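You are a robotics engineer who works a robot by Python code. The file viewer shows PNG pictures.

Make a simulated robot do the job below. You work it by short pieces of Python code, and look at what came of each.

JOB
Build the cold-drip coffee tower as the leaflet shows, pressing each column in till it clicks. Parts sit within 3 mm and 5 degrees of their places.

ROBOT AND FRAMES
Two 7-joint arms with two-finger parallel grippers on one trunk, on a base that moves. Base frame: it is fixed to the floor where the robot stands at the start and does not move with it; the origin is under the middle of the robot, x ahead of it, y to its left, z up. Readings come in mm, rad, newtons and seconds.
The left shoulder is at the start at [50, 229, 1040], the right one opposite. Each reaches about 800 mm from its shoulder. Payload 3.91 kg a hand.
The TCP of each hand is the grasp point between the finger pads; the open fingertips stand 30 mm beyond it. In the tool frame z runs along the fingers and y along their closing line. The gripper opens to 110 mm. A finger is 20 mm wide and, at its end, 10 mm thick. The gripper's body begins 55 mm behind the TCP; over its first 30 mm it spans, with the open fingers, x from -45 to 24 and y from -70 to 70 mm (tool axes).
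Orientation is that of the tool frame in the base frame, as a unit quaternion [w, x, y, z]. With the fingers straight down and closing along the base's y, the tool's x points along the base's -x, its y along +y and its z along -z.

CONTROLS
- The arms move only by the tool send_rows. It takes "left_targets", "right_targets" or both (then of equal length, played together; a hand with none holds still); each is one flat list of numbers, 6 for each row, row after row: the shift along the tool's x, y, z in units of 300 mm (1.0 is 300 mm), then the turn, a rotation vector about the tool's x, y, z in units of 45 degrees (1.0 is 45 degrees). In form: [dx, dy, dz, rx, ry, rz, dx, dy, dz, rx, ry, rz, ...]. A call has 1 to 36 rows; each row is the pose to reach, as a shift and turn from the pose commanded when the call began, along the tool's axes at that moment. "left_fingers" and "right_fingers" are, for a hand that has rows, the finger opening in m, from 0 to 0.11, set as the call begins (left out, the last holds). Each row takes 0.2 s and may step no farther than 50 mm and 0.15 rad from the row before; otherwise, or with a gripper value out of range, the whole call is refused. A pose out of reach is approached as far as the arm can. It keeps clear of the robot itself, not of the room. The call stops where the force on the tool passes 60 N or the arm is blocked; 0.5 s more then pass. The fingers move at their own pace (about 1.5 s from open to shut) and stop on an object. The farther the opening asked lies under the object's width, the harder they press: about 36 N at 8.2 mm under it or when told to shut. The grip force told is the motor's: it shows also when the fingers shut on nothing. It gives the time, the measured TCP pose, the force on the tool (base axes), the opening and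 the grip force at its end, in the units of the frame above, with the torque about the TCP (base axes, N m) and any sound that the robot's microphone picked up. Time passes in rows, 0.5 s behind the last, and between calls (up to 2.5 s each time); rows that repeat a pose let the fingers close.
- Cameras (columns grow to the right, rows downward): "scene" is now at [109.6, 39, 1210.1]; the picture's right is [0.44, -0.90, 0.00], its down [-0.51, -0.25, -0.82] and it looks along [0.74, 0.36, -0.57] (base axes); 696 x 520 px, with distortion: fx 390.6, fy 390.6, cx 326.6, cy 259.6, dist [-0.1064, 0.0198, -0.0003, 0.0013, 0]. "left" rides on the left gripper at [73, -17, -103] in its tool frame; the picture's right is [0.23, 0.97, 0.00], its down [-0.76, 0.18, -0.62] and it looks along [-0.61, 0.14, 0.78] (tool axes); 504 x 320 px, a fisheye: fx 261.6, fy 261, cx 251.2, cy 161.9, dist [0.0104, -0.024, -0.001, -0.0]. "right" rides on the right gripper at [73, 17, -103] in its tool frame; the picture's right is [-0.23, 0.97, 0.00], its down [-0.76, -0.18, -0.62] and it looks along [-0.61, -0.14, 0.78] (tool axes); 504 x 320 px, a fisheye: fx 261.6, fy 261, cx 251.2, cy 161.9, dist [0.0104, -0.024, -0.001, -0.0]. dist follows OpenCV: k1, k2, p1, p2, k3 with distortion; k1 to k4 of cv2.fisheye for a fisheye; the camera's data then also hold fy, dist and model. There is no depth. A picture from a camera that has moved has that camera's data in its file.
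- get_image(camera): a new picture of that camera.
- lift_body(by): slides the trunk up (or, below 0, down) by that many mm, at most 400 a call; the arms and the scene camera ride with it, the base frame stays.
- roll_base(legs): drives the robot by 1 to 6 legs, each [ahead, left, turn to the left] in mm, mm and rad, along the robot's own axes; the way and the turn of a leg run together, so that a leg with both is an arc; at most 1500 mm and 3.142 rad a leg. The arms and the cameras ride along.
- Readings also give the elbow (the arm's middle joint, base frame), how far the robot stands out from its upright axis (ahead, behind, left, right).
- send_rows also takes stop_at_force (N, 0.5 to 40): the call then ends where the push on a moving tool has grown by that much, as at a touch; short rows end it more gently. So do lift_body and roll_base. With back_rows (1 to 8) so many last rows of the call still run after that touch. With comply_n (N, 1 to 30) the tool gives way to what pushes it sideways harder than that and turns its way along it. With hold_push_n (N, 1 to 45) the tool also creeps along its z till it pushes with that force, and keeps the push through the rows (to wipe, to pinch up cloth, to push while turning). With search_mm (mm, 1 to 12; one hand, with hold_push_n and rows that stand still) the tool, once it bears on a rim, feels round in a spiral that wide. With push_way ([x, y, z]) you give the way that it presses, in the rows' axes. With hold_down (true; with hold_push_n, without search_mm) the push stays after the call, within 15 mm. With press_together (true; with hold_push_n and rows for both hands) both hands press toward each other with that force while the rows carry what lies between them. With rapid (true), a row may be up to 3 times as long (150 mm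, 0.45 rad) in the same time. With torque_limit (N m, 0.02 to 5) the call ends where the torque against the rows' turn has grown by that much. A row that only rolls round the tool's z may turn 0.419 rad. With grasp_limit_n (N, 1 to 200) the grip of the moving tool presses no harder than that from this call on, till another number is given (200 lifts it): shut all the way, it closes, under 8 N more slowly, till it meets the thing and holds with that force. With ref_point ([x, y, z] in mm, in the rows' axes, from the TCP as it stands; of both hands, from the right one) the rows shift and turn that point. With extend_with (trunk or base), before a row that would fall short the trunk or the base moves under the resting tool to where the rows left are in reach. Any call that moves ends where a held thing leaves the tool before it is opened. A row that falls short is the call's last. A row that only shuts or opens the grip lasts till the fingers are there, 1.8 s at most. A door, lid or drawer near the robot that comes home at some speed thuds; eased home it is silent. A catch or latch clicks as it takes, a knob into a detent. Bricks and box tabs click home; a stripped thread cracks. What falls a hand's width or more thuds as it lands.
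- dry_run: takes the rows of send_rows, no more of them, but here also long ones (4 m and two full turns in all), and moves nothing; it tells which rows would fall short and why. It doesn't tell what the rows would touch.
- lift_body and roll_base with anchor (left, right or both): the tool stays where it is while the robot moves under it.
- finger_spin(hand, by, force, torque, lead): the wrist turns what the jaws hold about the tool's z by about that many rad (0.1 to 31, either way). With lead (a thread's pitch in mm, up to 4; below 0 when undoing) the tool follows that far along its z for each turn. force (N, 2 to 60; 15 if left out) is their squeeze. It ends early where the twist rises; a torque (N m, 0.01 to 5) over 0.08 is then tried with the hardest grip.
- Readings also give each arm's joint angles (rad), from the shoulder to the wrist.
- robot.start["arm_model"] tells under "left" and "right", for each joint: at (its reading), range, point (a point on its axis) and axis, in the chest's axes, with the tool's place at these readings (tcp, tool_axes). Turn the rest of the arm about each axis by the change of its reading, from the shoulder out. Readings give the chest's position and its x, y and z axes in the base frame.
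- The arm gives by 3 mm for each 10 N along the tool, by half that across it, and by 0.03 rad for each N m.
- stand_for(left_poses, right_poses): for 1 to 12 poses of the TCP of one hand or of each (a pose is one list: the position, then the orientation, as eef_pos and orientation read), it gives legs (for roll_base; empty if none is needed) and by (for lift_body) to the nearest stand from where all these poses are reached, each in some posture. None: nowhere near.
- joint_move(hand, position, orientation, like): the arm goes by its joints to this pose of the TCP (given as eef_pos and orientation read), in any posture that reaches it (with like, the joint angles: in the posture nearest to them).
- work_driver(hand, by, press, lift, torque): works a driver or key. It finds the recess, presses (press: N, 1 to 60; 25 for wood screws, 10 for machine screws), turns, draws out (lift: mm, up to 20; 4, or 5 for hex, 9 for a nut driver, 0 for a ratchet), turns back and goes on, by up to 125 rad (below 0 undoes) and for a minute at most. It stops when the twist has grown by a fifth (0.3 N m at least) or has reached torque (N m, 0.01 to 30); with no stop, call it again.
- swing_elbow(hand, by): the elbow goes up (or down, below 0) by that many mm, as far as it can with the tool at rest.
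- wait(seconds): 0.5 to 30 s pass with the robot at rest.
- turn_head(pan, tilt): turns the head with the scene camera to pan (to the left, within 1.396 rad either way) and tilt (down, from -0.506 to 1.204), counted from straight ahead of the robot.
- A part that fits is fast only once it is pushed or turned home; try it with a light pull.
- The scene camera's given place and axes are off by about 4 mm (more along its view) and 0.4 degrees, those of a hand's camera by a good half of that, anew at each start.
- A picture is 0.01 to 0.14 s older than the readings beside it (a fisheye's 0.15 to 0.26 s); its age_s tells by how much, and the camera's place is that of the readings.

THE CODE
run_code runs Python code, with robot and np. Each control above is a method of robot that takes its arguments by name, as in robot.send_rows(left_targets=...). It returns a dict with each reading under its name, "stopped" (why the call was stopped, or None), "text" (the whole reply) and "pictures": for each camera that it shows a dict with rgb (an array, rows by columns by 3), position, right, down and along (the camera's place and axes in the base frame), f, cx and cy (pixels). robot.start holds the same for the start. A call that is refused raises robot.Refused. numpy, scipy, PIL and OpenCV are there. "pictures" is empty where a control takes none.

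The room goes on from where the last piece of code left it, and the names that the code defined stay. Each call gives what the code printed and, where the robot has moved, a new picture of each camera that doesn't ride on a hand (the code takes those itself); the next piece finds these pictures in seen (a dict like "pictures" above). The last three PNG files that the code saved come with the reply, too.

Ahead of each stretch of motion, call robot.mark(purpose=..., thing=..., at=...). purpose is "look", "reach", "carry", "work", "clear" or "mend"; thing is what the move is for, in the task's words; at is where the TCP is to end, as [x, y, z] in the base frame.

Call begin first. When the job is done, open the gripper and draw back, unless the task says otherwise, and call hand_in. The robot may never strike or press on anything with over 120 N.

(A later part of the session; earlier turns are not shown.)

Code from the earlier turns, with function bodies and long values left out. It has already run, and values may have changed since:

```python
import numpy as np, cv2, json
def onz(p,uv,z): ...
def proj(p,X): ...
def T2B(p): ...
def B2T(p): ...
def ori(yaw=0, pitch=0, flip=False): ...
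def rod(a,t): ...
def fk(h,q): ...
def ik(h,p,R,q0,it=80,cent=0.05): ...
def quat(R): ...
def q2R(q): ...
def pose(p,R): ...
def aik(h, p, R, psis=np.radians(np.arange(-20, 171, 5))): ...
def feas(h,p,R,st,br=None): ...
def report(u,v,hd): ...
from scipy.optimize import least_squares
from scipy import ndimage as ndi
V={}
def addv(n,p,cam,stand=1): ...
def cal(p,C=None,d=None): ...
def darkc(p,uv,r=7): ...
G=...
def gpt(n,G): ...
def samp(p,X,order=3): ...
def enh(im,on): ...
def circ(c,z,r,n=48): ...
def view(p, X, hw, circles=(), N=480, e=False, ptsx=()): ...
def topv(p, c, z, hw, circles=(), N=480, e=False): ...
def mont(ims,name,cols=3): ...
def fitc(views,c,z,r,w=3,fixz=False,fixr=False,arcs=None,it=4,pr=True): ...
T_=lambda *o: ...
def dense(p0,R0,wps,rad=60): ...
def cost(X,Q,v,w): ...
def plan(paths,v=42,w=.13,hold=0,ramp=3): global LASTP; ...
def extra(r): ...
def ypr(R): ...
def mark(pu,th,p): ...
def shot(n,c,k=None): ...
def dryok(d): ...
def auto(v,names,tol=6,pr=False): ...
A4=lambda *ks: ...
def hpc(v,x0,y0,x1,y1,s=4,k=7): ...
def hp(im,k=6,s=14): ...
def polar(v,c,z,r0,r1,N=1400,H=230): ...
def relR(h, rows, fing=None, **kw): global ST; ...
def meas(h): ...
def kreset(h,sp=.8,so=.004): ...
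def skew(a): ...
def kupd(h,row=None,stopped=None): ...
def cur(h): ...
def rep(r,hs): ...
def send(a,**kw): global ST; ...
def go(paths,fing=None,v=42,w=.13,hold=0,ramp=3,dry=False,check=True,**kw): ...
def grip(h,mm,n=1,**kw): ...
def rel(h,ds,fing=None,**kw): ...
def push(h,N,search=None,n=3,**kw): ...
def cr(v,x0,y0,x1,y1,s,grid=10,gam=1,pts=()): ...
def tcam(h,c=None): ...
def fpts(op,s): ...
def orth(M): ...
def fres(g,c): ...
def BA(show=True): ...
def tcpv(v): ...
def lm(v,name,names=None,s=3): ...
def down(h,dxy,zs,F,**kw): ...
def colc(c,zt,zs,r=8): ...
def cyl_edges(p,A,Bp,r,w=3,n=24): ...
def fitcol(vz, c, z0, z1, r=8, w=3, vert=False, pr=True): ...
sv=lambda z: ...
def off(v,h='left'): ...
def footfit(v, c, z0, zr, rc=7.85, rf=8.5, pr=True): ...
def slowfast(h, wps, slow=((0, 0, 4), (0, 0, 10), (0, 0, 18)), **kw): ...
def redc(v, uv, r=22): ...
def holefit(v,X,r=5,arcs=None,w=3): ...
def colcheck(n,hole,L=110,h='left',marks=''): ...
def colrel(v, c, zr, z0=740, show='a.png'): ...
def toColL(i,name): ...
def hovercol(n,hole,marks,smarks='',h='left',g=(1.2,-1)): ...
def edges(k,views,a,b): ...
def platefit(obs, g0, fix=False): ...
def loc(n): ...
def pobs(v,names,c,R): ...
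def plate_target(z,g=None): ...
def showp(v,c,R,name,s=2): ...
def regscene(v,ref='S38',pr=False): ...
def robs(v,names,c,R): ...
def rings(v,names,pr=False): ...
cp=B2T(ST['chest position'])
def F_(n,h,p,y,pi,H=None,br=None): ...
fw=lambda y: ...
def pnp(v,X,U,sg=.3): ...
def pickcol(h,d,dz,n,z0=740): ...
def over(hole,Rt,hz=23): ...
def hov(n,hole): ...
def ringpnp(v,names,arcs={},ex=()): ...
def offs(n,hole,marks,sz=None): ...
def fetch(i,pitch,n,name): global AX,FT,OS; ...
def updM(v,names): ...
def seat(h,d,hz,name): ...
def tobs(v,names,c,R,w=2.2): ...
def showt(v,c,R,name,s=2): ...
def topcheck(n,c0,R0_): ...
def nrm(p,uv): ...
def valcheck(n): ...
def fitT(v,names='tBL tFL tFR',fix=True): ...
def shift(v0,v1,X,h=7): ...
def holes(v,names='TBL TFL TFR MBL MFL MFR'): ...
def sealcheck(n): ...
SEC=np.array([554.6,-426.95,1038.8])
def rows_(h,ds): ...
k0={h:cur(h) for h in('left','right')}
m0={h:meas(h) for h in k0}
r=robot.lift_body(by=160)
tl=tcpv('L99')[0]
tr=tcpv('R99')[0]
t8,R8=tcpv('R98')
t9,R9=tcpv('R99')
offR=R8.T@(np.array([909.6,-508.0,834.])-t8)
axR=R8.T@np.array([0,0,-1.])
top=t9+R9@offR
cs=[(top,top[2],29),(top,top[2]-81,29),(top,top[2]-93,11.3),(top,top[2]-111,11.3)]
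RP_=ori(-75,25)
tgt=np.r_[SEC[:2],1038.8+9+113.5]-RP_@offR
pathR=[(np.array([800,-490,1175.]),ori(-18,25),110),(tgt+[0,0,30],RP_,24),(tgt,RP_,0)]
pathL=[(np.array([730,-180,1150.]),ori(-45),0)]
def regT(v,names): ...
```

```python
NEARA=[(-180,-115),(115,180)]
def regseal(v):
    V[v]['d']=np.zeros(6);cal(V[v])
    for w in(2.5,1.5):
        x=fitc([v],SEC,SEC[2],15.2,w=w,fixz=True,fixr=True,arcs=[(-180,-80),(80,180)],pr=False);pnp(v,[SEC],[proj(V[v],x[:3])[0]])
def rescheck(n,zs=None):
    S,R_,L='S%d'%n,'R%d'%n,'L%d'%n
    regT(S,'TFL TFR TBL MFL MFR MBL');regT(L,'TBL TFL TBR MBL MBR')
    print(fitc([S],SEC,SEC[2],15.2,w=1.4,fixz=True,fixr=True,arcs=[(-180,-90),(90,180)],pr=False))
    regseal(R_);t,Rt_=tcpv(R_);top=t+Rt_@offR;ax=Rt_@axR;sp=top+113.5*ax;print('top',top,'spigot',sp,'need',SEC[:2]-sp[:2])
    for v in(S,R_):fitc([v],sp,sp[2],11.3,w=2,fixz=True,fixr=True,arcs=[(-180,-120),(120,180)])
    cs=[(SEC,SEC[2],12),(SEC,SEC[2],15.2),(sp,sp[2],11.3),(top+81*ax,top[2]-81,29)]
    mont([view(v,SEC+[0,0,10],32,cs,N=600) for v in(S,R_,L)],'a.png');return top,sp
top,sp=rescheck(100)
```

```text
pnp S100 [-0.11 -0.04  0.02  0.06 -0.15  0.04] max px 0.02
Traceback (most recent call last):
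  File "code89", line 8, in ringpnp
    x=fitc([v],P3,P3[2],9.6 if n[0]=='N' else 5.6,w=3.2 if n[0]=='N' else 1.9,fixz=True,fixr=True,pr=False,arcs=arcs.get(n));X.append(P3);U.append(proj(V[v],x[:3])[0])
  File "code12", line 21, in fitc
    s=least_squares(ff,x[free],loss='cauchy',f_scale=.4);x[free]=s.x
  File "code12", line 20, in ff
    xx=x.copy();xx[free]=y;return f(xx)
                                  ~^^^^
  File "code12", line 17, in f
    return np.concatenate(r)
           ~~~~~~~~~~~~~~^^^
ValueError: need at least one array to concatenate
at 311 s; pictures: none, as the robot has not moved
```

```python
def regT(v,names):
    V[v]['d']=np.zeros(6);cal(V[v])
    for w in(3.5,2.4):
        X=[];U=[]
        for n in names.split():
            P3=gpt(n,G)
            try:x=fitc([v],P3,P3[2],5.6,w=w,fixz=True,fixr=True,pr=False,it=2)
            except Exception: print('miss',n);continue
            X.append(P3);U.append(proj(V[v],x[:3])[0])
        pnp(v,X,U)
try: top,sp=rescheck(100)
except Exception as e:
    print(e);mont([view(v,SEC+[0,0,10],32,N=600) for v in('S100','R100','L100')],'a.png')
```

```text
pnp S100 [-0.28 -0.4  -0.74 -0.77  0.91  1.12] max px 1.12
pnp S100 [-0.22 -0.59 -1.23 -1.65  0.53 -0.19] max px 3.47
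pnp L100 [ 0.27  0.34 -1.18  1.15  0.99  0.42] max px 0.25
pnp L100 [ 0.17  0.24 -1.1   1.07  0.88  0.15] max px 0.30
[ 553.65 -426.92 1038.8    15.2 ]
pnp R100 [ 0.26  0.95  0.51 -0.76  0.19  0.05] max px 0.04
pnp R100 [ 0.3   0.99  0.54 -0.79  0.21  0.06] max px 0.04
top [ 553.06 -426.94 1161.6 ] spigot [ 553.64 -426.4  1048.1 ] need [ 0.96 -0.55]
circle ['S100'] [ 555.26 -425.1  1048.1    11.3 ] n 23 med 0.12
circle ['R100'] [ 553.47 -426.68 1048.1    11.3 ] n 23 med 0.19
at 311 s; pictures: a.png
```

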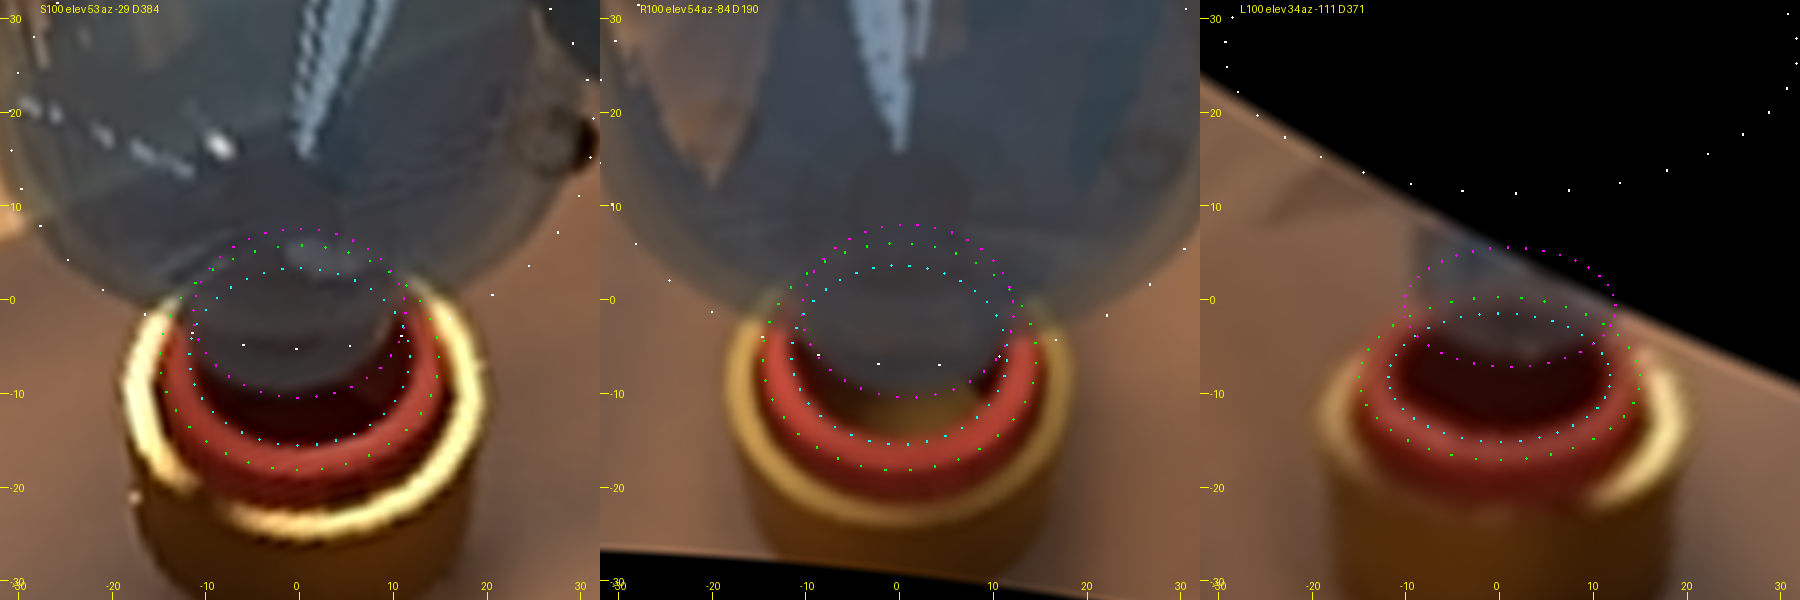

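```python
def rescheck(n,zsp):
    S,R_,L='S%d'%n,'R%d'%n,'L%d'%n
    shot(R_,'right');shot(S,'scene');shot(L,'left')
    for v in(S,R_,L):regseal(v)
    sp=np.r_[SEC[:2],zsp]
    try:
        sp=fitc([S,R_],sp,zsp,11.3,w=3,fixr=True,arcs=[(-180,-115),(115,180)])[:3];print('need',SEC[:2]-sp[:2],'above',sp[2]-SEC[2])
    except Exception as e:print(e)
    cs=[(SEC,SEC[2],12),(SEC,SEC[2],15.2),(sp,sp[2],11.3)]
    mont([view(v,SEC+[0,0,10],32,cs,N=600) for v in(S,R_,L)],'a.png');return sp
mark('carry','reservoir',(555.8,-427,1112))
down('right',(1.0,-2.2),[2,4.5,7,9],4)
sp=rescheck(101,1043.5)
```

```text
t312.4 right p [ 556.3 -427.  1135. ] ypr [-75.2  24.9   0.5] cmd [ 555.9 -427.  1134.8] F [-0.5 -0.1 -1.3] T [ 0.01 -0.02  0.  ] open 57.0 grip 28.1 elb [ 518. -642. 1383.] q [ 2.27  0.46 -1.85  2.19 -1.13  1.7  -0.25] H 1202.3
pnp S101 [-0.03 -0.29  0.06  0.41 -0.06 -0.07] max px 0.04
pnp S101 [-0.01 -0.3   0.06  0.43 -0.03 -0.08] max px 0.04
pnp R101 [ 0.36  0.08  0.07 -0.07  0.23  0.11] max px 0.01
pnp R101 [ 0.54  0.09  0.09 -0.09  0.34  0.16] max px 0.02
pnp L101 [-0.4   0.04 -0.56  0.15 -0.92 -0.18] max px 0.06
pnp L101 [-0.39  0.02 -0.56  0.17 -0.92 -0.15] max px 0.06
circle ['S101', 'R101'] [ 554.12 -425.4  1041.09   11.3 ] n 20 med 0.27
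need [ 0.48 -1.55] above 2.2878636912703314
at 312 s; pictures: scene, a.png
```

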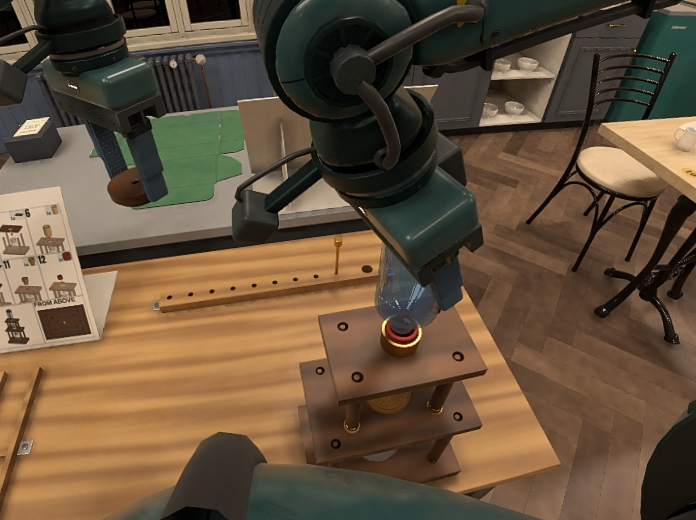

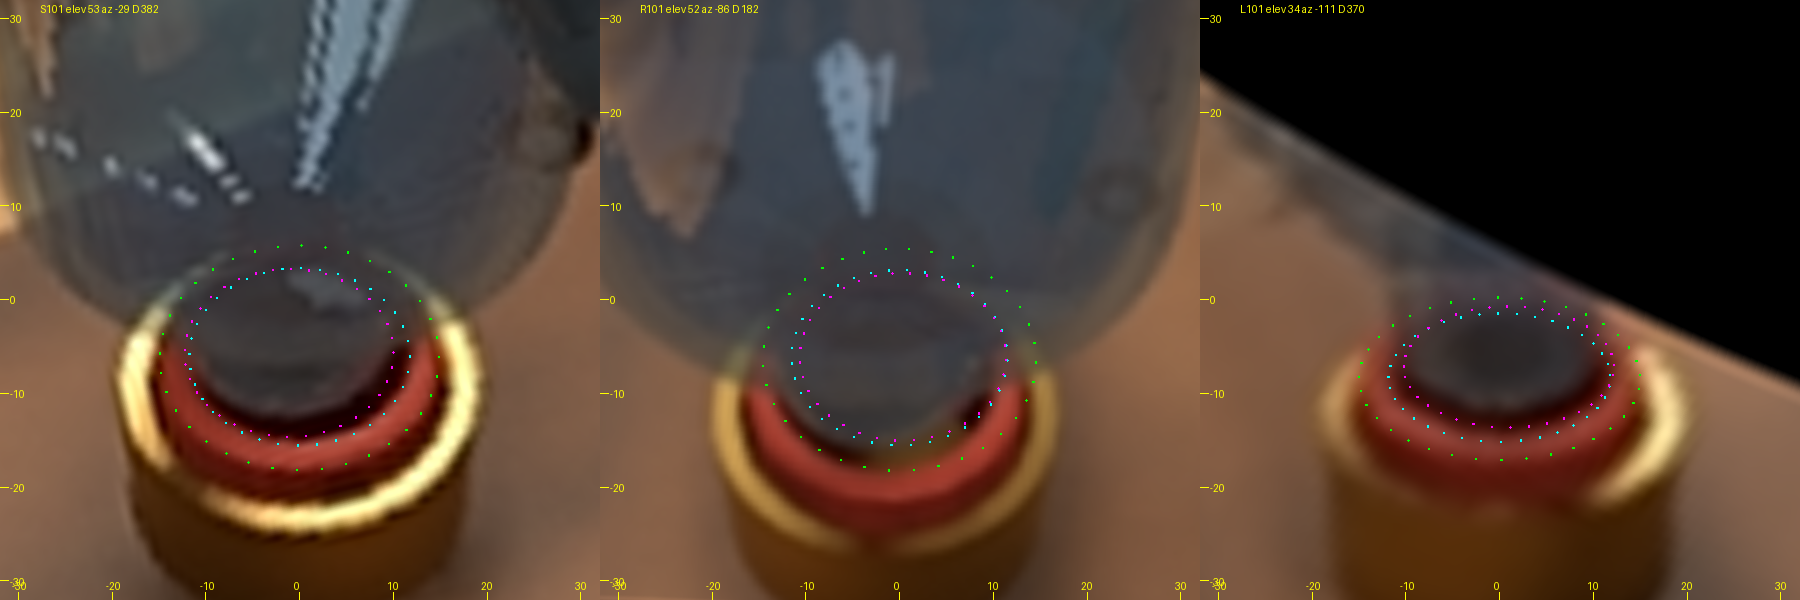

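```python
def regseal(v):
    V[v]['d']=np.zeros(6);cal(V[v]);p=V[v]
    d=SEC[:2]-p['position'][:2];a=np.arctan2(d[1],d[0])+np.radians(np.linspace(85,275,40));ring=np.c_[np.cos(a),np.sin(a),0*a]
    best=None
    for du in np.arange(-6,6.1,.25):
        dv=np.arange(-6,6.1,.25);X=SEC+np.c_[0*dv+du,dv,0*dv][:,None]+np.r_[ring*12.9,ring*14.3][None]
        I=samp(p,X);s=np.clip(I[...,0]-1.6*I[...,1],0,None).mean(1);j=s.argmax()
        if best is None or s[j]>best[0]:best=(s[j],du,dv[j])
    x=SEC+[best[1],best[2],0]
    x=fitc([v],x,SEC[2],12,w=1.5,fixz=True,fixr=True,arcs=[(-180,-100),(100,180)],pr=False)
    p['position']=p['position']-(x[:3]-SEC);print(v,'seal seen at',best[1:],x[:2]-SEC[:2])
for v in('S101','R101','L101'):regseal(v)
sp=fitc(['S101','R101','L101'],SEC[:2]+[1,1.2],1043.5,11.3,w=1.8,fixr=True,arcs=[(-180,-115),(115,180)])[:3];print('need',SEC[:2]-sp[:2])
mont([view(v,SEC+[0,0,5],25,[(SEC,SEC[2],12),(SEC,SEC[2],15.2),(sp,sp[2],11.3)],N=600) for v in('S101','R101','L101')],'a.png')
```

```text
S101 seal seen at (np.float64(-2.0), np.float64(0.75)) [-4.24  0.36]
R101 seal seen at (np.float64(0.5), np.float64(5.75)) [-1.33  6.85]
L101 seal seen at (np.float64(2.5), np.float64(4.75)) [1.33 4.72]
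circle ['S101', 'R101', 'L101'] [ 556.14 -427.36 1042.26   11.3 ] n 51 med 0.27
need [-1.54  0.41]
at 312 s; pictures: a.png
```

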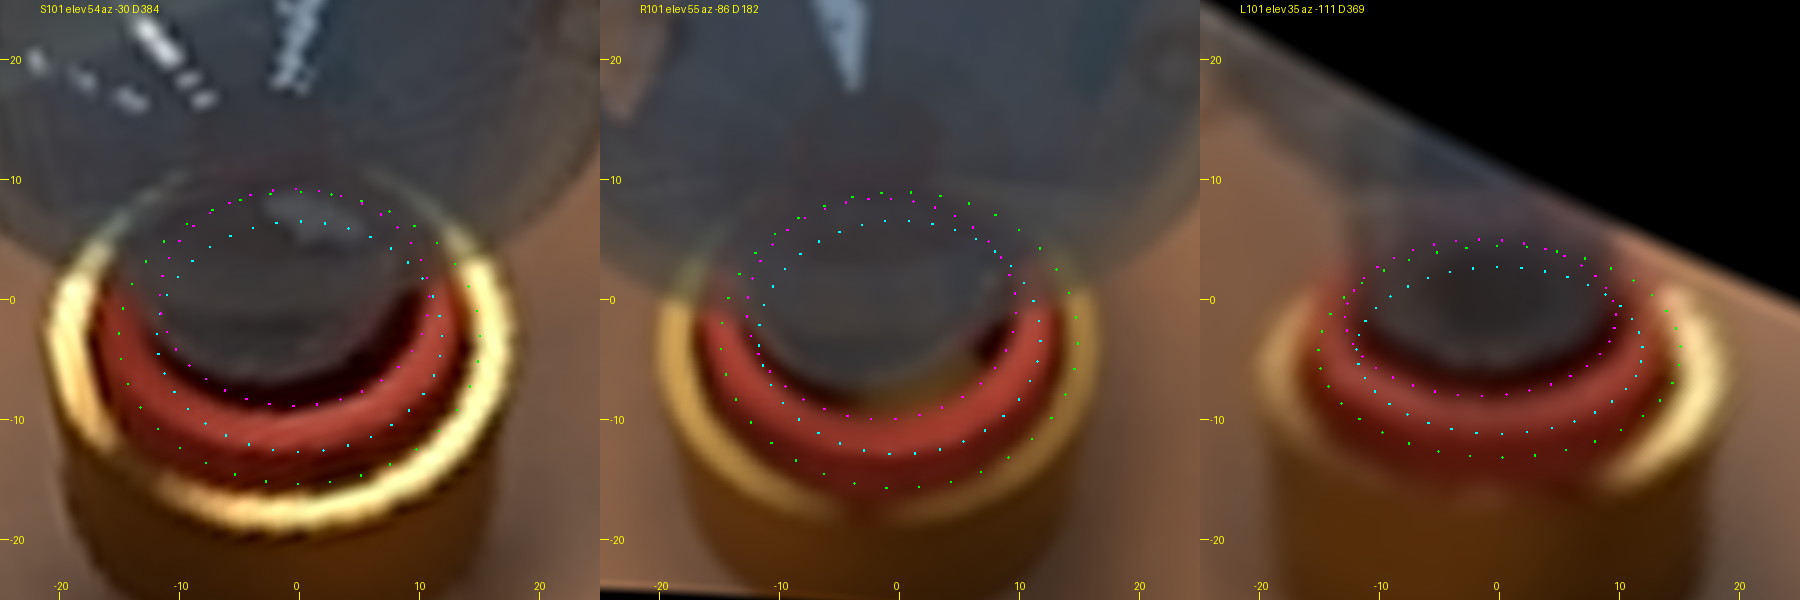

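```python
down('right',(-.6,-.9),[1,2.5,4,5.5,7,9,12,15,18,20,21.5,23,24.5,26],4)
def look3(n,X,hw,e=False):
    S,R_,L='S%d'%n,'R%d'%n,'L%d'%n
    shot(R_,'right');shot(S,'scene');shot(L,'left')
    mont([view(v,X,hw,N=600,e=e) for v in(S,R_,L)],'a.png')
look3(102,SEC+[0,0,5],30)
```

```text
t315.4 right p [ 555.2 -428.2 1115.4] ypr [-75.1  24.9   0.3] cmd [ 555.2 -428.2 1115.4] F [ 0.5 -0.4  1. ] T [-0.05  0.   -0.01] open 57.0 grip 27.8 elb [ 524. -639. 1377.] q [ 2.25  0.45 -1.89  2.22 -1.17  1.66 -0.22] H 1202.0
   ! ["stopped in row 12 (right hand): the force on the tool changed by as much as was asked; the commanded pose now lies on the row's line, as far along as the tool got"]
at 315 s; pictures: scene, a.png
```

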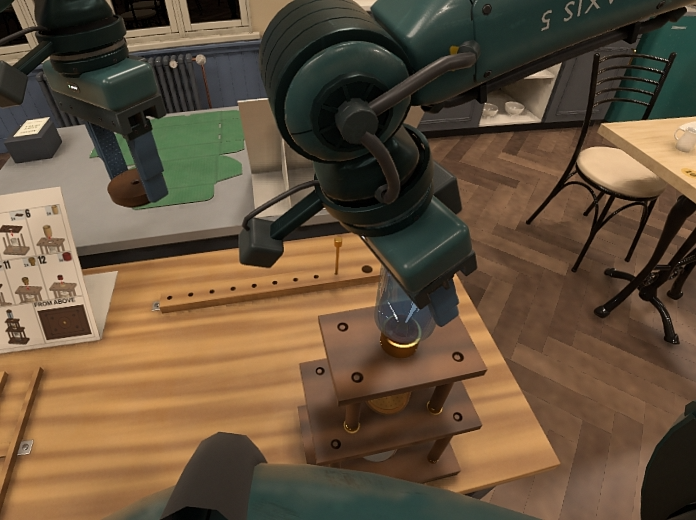

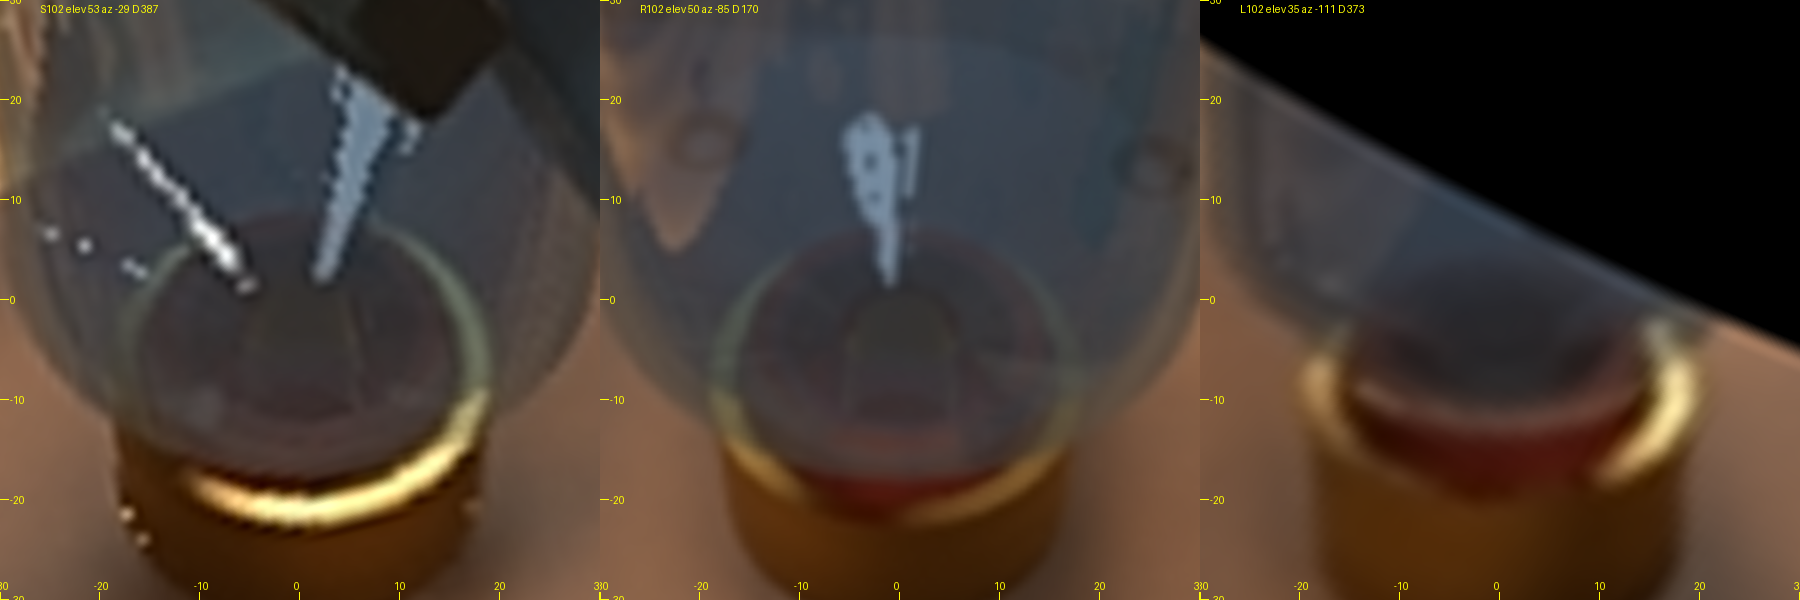

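```python
mark('clear','reservoir',cur('right')[0])
grip('right',74)
look3(103,SEC+[0,0,50],70)
regT('S103','TFL TFR TBL');print(tcpv('R103')[0])
for v in('R102','R103'):
    footfit(v,SEC,0,(1056,1075),rc=29.1);footfit(v,SEC,0,(1110,1130),rc=29.1)
```

```text
t316.2 right p [ 555.2 -428.1 1115.4] ypr [-75.1  24.9   0.3] cmd [ 555.2 -428.2 1115.4] F [ 0.7  0.2 -0.1] T [0.01 0.03 0.01] open 74.1 grip 0.2 elb [ 524. -639. 1377.] q [ 2.25  0.45 -1.89  2.22 -1.17  1.66 -0.22] H 1202.1
pnp S103 [-0.05 -0.02 -0.1   0.07  0.28  0.63] max px 0.23
pnp S103 [-0.05 -0.03 -0.1   0.07  0.27  0.61] max px 0.23
[ 554.52 -427.42 1115.82]
foot [ 554.31 -426.98] r 28.99 med 0.12
foot [ 554. -427.] r 29.17 med 0.13
foot [ 554.54 -426.96] r 29.02 med 0.04
foot [ 555.72 -426.85] r 28.22 med 0.2
at 316 s; pictures: scene, a.png
```

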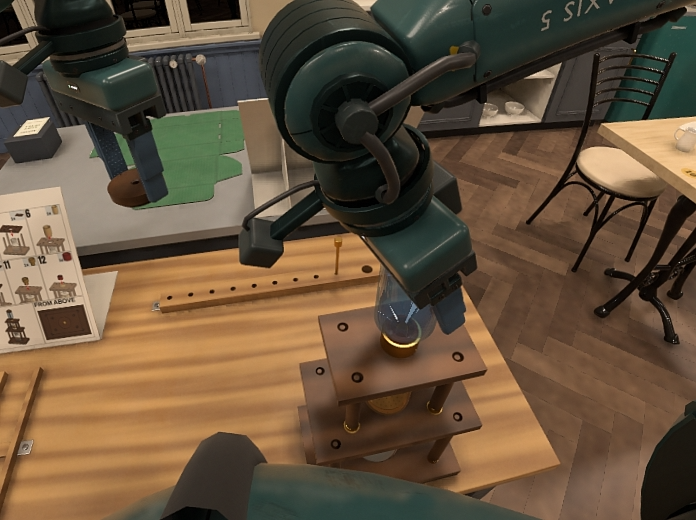

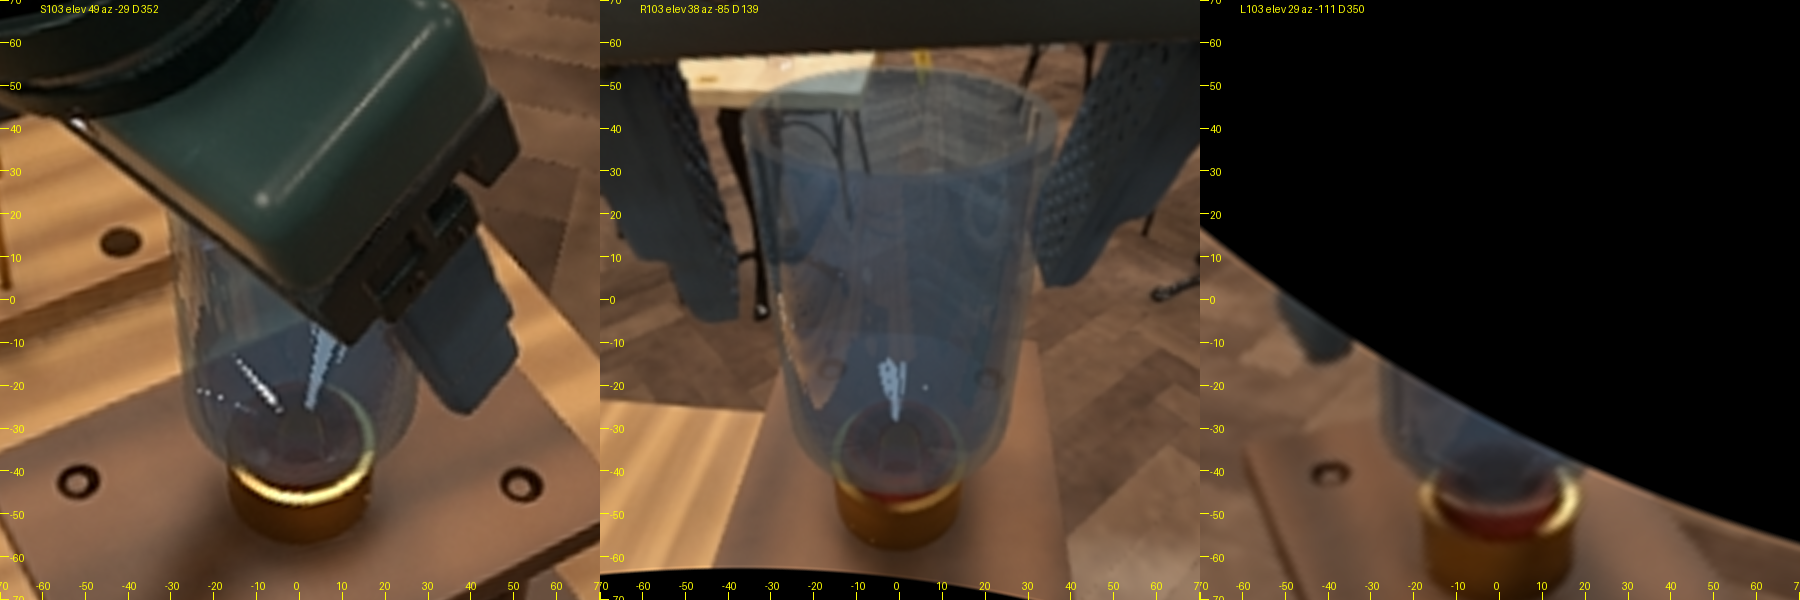

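```python
RN=ori(5,28);NH=np.array([908.5,-440.5,832.5]);NG=NH-22*RN[:,2];NHOV=NG-38*RN[:,2];print(NG,NHOV)
pR,RR=cur('right')
pathR=[(pR+[0,0,100],RR,32),(np.array([790,-465,1185.]),ori(-18,27),110),(NG-95*RN[:,2],RN,45),(NHOV,RN,0)]
a=plan({'right':pathR},v=38);Xs,Qs=LASTP['right']
def clearT(X,R,op):
    # least gap of the hand's outline points to the reservoir (r 29.3, top 1142)
    P=[(x,s*y,z) for x in(-10,10) for s in(-1,1) for y in(op/2,op/2+14) for z in(30,0,-30)]+[(x,y,-55) for x in(-45,24) for y in(-70,0,70)]+[(x,17,-80) for x in(55,95)]
    Q=X+np.array(P)@R.T;dr=np.linalg.norm(Q[:,:2]-SEC[:2],axis=1)-29.3;dz=Q[:,2]-1132
    return np.where((dr>0)&(dz>0),np.hypot(dr,dz),np.maximum(dr,dz)).min()
print([round(clearT(X,Q.as_matrix(),74)) for X,Q in zip(Xs,Qs)])
go({'right':pathR},v=38,dry=True)
```

```text
[ 898.21 -441.4   851.92] [ 880.44 -442.96  885.48]
[8, 8, 10, 41, 48, 46, 52, 73, 102, 109, 104, 99, 101, 108, 117, 124, 132, 140, 151, 163, 171, 174]
22 rows: every row is in reach
at 316 s; pictures: scene
```

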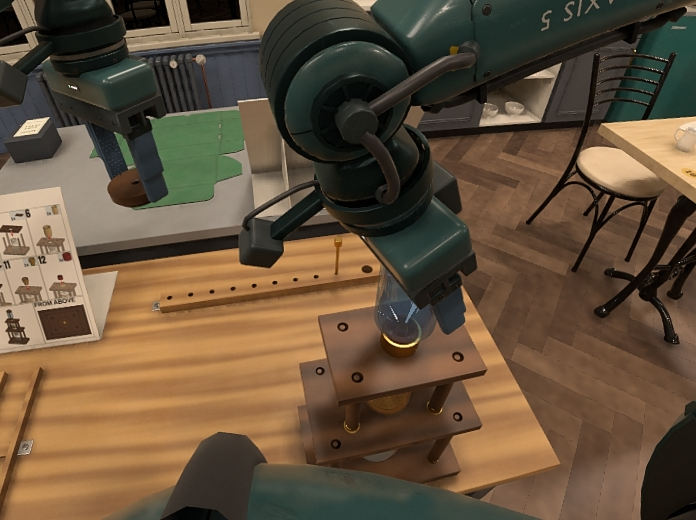

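```python
mark('reach','brass needle',NHOV)
go({'right':pathR},v=38)
shot('R104','right');shot('S104','scene',8);shot('L104','left');regT('S104','TFL TFR TBL')
for z0,z1 in((1056,1080),(1080,1105),(1105,1128)):footfit('S104',SEC,0,(z0,z1),rc=29.1)
xr=fitc(['S104'],SEC,1132,29.1,w=1.6,fixz=True,fixr=True,arcs=[(-90,90)]);xi=fitc(['S104'],SEC,1132,26.2,w=1.6,fixz=True)
mont([view('S104',SEC+[0,0,65],65,[(xr,1132,29.1),(xr,1132,26.2),(SEC,1051.5,29.1)],N=700),view('R104',NH+[0,0,-25],65,[(NH,840,7.5),(NH,825,7.5),(NH,740,3)],N=700)],'a.png')
```

```text
t321.0 right p [ 879.1 -445.2  884.8] ypr [ 5.  27.9 -0. ] cmd [ 879.7 -444.3  885. ] F [ 0.3 -0.4 -0.9] T [-0.01 -0.03 -0.03] open 74.1 grip 0.0 elb [ 586. -627. 1184.] q [ 1.54  0.42 -2.04  1.22 -1.87  0.78 -2.18] H 1202.2
pnp S104 [-0.12  0.01 -0.07  0.02  0.29  0.76] max px 0.39
pnp S104 [-0.03  0.01 -0.08  0.02  0.33  0.67] max px 0.25
foot [ 554.44 -427.24] r 29.13 med 0.11
foot [ 554.19 -427.68] r 28.53 med 0.14
foot [ 554.5  -427.13] r 29.05 med 0.13
circle ['S104'] [ 555.49 -427.78 1132.     29.1 ] n 34 med 0.15
circle ['S104'] [ 555.5  -427.89 1132.     26.11] n 67 med 0.2
at 321 s; pictures: scene, a.png
```

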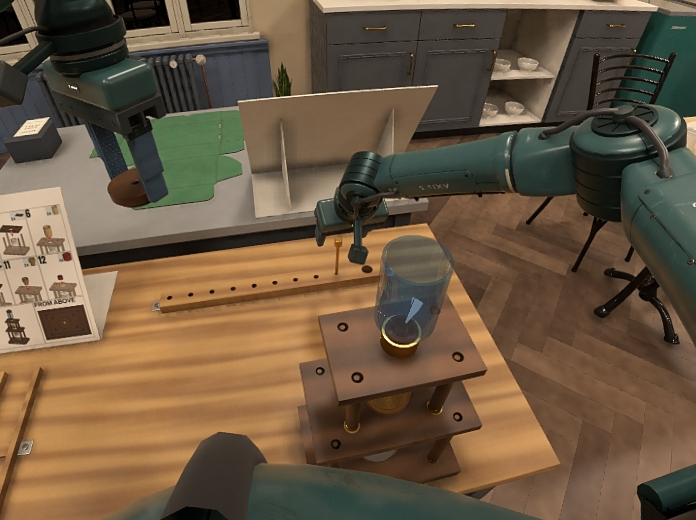

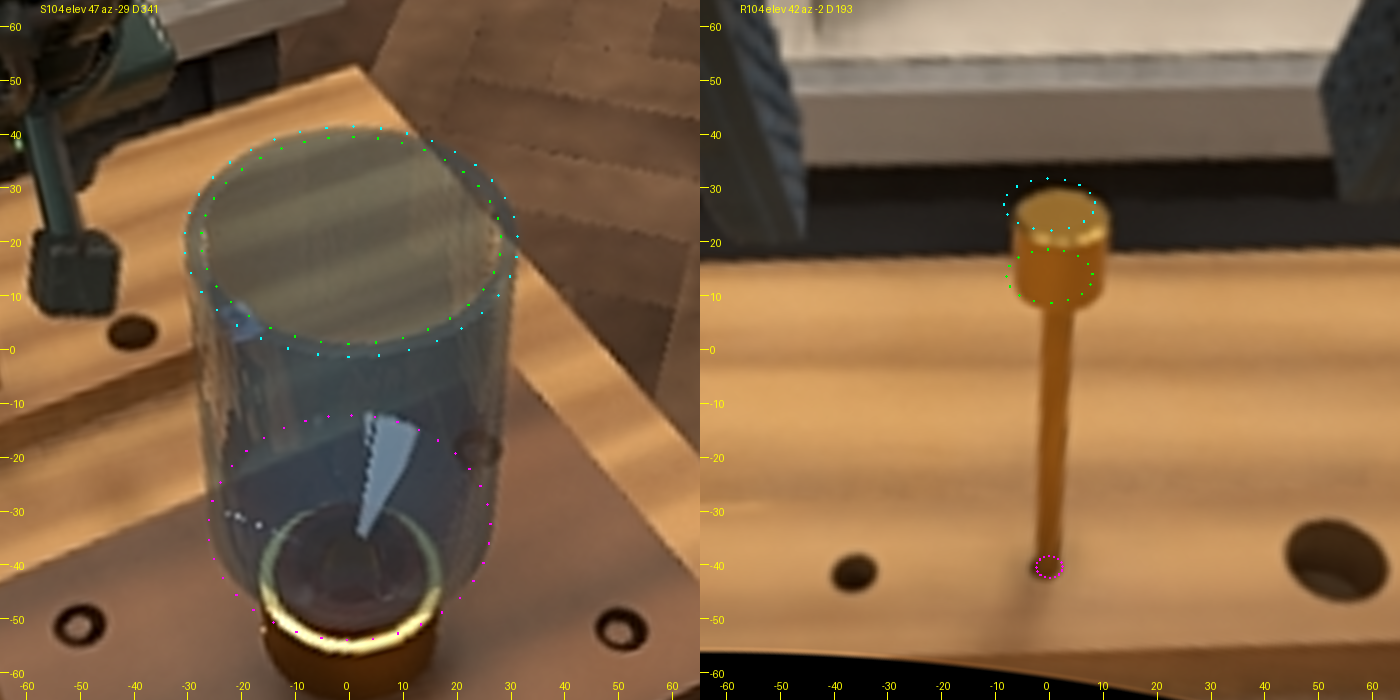

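```python
def shaft(v,A,B,w=7,n=16):
    # centre rays of a thin brass rod between A and B
    p=V[v];A=np.array(A,float);B=np.array(B,float);lat=np.cross(B-A,A-p['position']);lat/=np.linalg.norm(lat);t=np.linspace(-w,w,20*w+1);out=[];ws=[]
    for s in np.linspace(0,1,n):
        X=A+(B-A)*s;I=np.mean([samp(p,(X+(B-A)*e/n+t[:,None]*lat)[None])[0] for e in(-.4,-.2,0,.2,.4)],0);g=np.linalg.norm(np.gradient(ndi.gaussian_filter1d(I,3,axis=0),axis=0),axis=1)
        best=max((min(g[i],g[i+k])+.5*(g[i]+g[i+k]),i,k) for k in range(40,62) for i in range(len(t)-k))
        out.append(X+lat*(t[best[1]]+t[best[1]+best[2]])/2);ws.append(best[2]/10)
    o=np.array(out);s_=np.linspace(0,1,n);l=(o-(A+(B-A)*s_[:,None]))@lat
    c=least_squares(lambda c:c[0]+c[1]*s_-l,[np.median(l),0],loss='cauchy',f_scale=.2)
    a,b=A+lat*c.x[0],B+lat*c.x.sum();nn=np.cross(a-p['position'],b-p['position']);nn/=np.linalg.norm(nn)
    print(v,'lat',np.round(lat,2),'off',c.x[0].round(2),c.x.sum().round(2),'w',np.median(ws),'med',np.median(abs(c.fun)).round(2));return nn,p['position']
PL=[shaft(v,(908.7,-440.3,750),(908.5,-442.5,812)) for v in('R84','R96','R97','R98','R104','S104','L104')]
Nn=np.array([p[0] for p in PL]);d=np.linalg.lstsq(Nn[:,:2],-Nn[:,2],rcond=None)[0];print('lean deg',np.degrees(d),np.degrees(Nn@np.r_[d,1]))
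t4,R4=tcpv('R104');print(t4)
hole=onz(V['R104'],darkc(V['R104'],proj(V['R104'],(908.5,-440.2,740))[0],4),740)[0];print(hole)
print(fitc(['R104'],(909,-508),740,12,w=3,fixz=True),fitc(['R104'],(908,-394),740,5,w=3,fixz=True))
xh=fitc(['R104'],(908.5,-442.5),838,7.8,w=2,fixz=True,arcs=[(-85,85)]);footfit('R104',xh,0,(827,836),rc=7.8)
t,Rt_=tcpv('L104');xl=fitc(['L104'],t,t[2]-21.3,29.3,w=3,fixz=True,arcs=[(-70,70)]);offL=Rt_.T@(xl[:3]-t);print(offL)
xl2=fitc(['L104','S104'],xl,xl[2],29.3,w=2.5,arcs=[(-70,70)])
mont([view('S104',xl[:3],45,[(xl,xl[2],xl[3]),(xl,xl[2]-9,xl[3])],N=600),view('R104',NH,25,[(xh,838,xh[3]),(xh,824,xh[3])],N=600)],'a.png')
```

```text
R84 lat [-0.42  0.91  0.03] off 0.44 1.0 w 5.4 med 0.04
R96 lat [-0.4   0.92  0.03] off -0.05 0.38 w 5.55 med 0.04
R97 lat [-0.47  0.88  0.03] off -0.7 0.01 w 5.6 med 0.03
R98 lat [-0.47  0.88  0.03] off -0.23 0.32 w 5.7 med 0.03
R104 lat [0.09 1.   0.04] off 0.05 0.64 w 5.6 med 0.06
S104 lat [0.26 0.97 0.04] off -1.12 -0.64 w 5.800000000000001 med 0.11
L104 lat [0.79 0.61 0.02] off -2.28 -3.82 w 4.9 med 0.41
lean deg [-1.35 -1.84] [-0.16 -0.25 -0.06 -0.22  0.44  0.54 -0.58]
[ 878.36 -444.17  885.06]
[ 908.02 -437.9   740.  ]
circle ['R104'] [ 907.98 -506.65  740.     11.62] n 72 med 0.22
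circle ['R104'] [ 908.72 -395.8   740.      5.07] n 62 med 0.2
[ 907.98 -506.65  740.     11.62] [ 908.72 -395.8   740.      5.07]
circle ['R104'] [ 908.26 -442.28  838.      7.6 ] n 30 med 0.21
foot [ 908.26 -442.15] r 7.91 med 0.15
circle ['L104'] [ 727.51 -179.13 1130.15   29.42] n 27 med 0.13
[ 2.17 -0.18 21.3 ]
circle ['L104', 'S104'] [ 728.37 -179.57 1129.14   29.39] n 55 med 0.22
at 321 s; pictures: a.png
```

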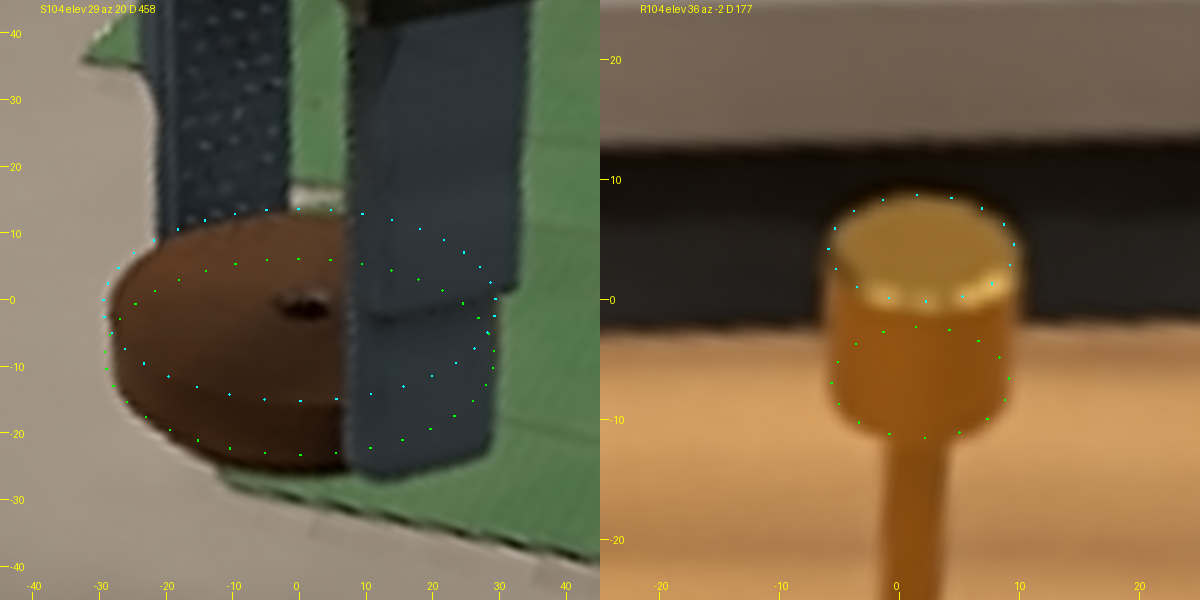

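```python
RC=np.array([554.6,-427.3,1133.])
RLp=ori(-65);tgt=np.r_[RC[:2],1133+9+15.5]-RLp@offL;print(tgt);F_('lid','left',tgt,-65,0)
pR,RR=cur('right')
pathL=[(np.array([650,-290,1207.]),ori(-54),60),(tgt+[0,0,28],RLp,22),(tgt,RLp,0)]
pathR=[(pR+[18.6,3.4,-33.6],RR,0)]
mark('carry','wooden lid',tgt)
go({'left':pathL,'right':pathR},fing={'right':36},v=36)
shot('R105','right');shot('S105','scene');shot('L105','left');regT('S105','TFL TFR TBL')
lm('L105','b.png',A4('T','M'))
mont([view(v,RC+[0,0,8],45,[(RC,1133,29.1)],N=600) for v in('S105','L105')]+[view('R105',NH,35,N=600)],'a.png')
```

```text
[ 555.68 -429.19 1178.8 ]
lid left -65 0 None mg 0.25 psi 115 (80..160) (0, 0) q [ 2.13 -0.15 -1.56  1.46  2.13 -1.56  0.47] E [ 548. -129. 1361.]
t323.9 left p [ 556.7 -430.3 1182.8] ypr [-64.8   0.1  -0.3] cmd [ 556.7 -429.5 1181.1] F [-0.2  0.1 -0.4] T [ 0.   -0.03 -0.01] open 57.8 grip 28.8 elb [ 564. -130. 1328.] q [ 1.99 -0.16 -1.42  1.45  1.98 -1.68  0.53] H 1202.3
t323.9 right p [ 900.2 -439.7  851.4] ypr [ 4.9 27.9 -0. ] cmd [ 898.9 -440.4  851.5] F [-0.2  1.4 -0.8] T [-0.01 -0.02  0.01] open 35.9 grip 0.1 elb [ 589. -602. 1155.] q [ 1.44  0.33 -2.02  1.01 -1.82  0.72 -2.28] H 1202.3
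pnp S105 [-0.07  0.08  0.13 -0.    0.21  0.73] max px 0.37
pnp S105 [ 0.    0.07  1.1   0.25 -0.66 -1.2 ] max px 1.00
at 324 s; pictures: scene, b.png, a.png
```

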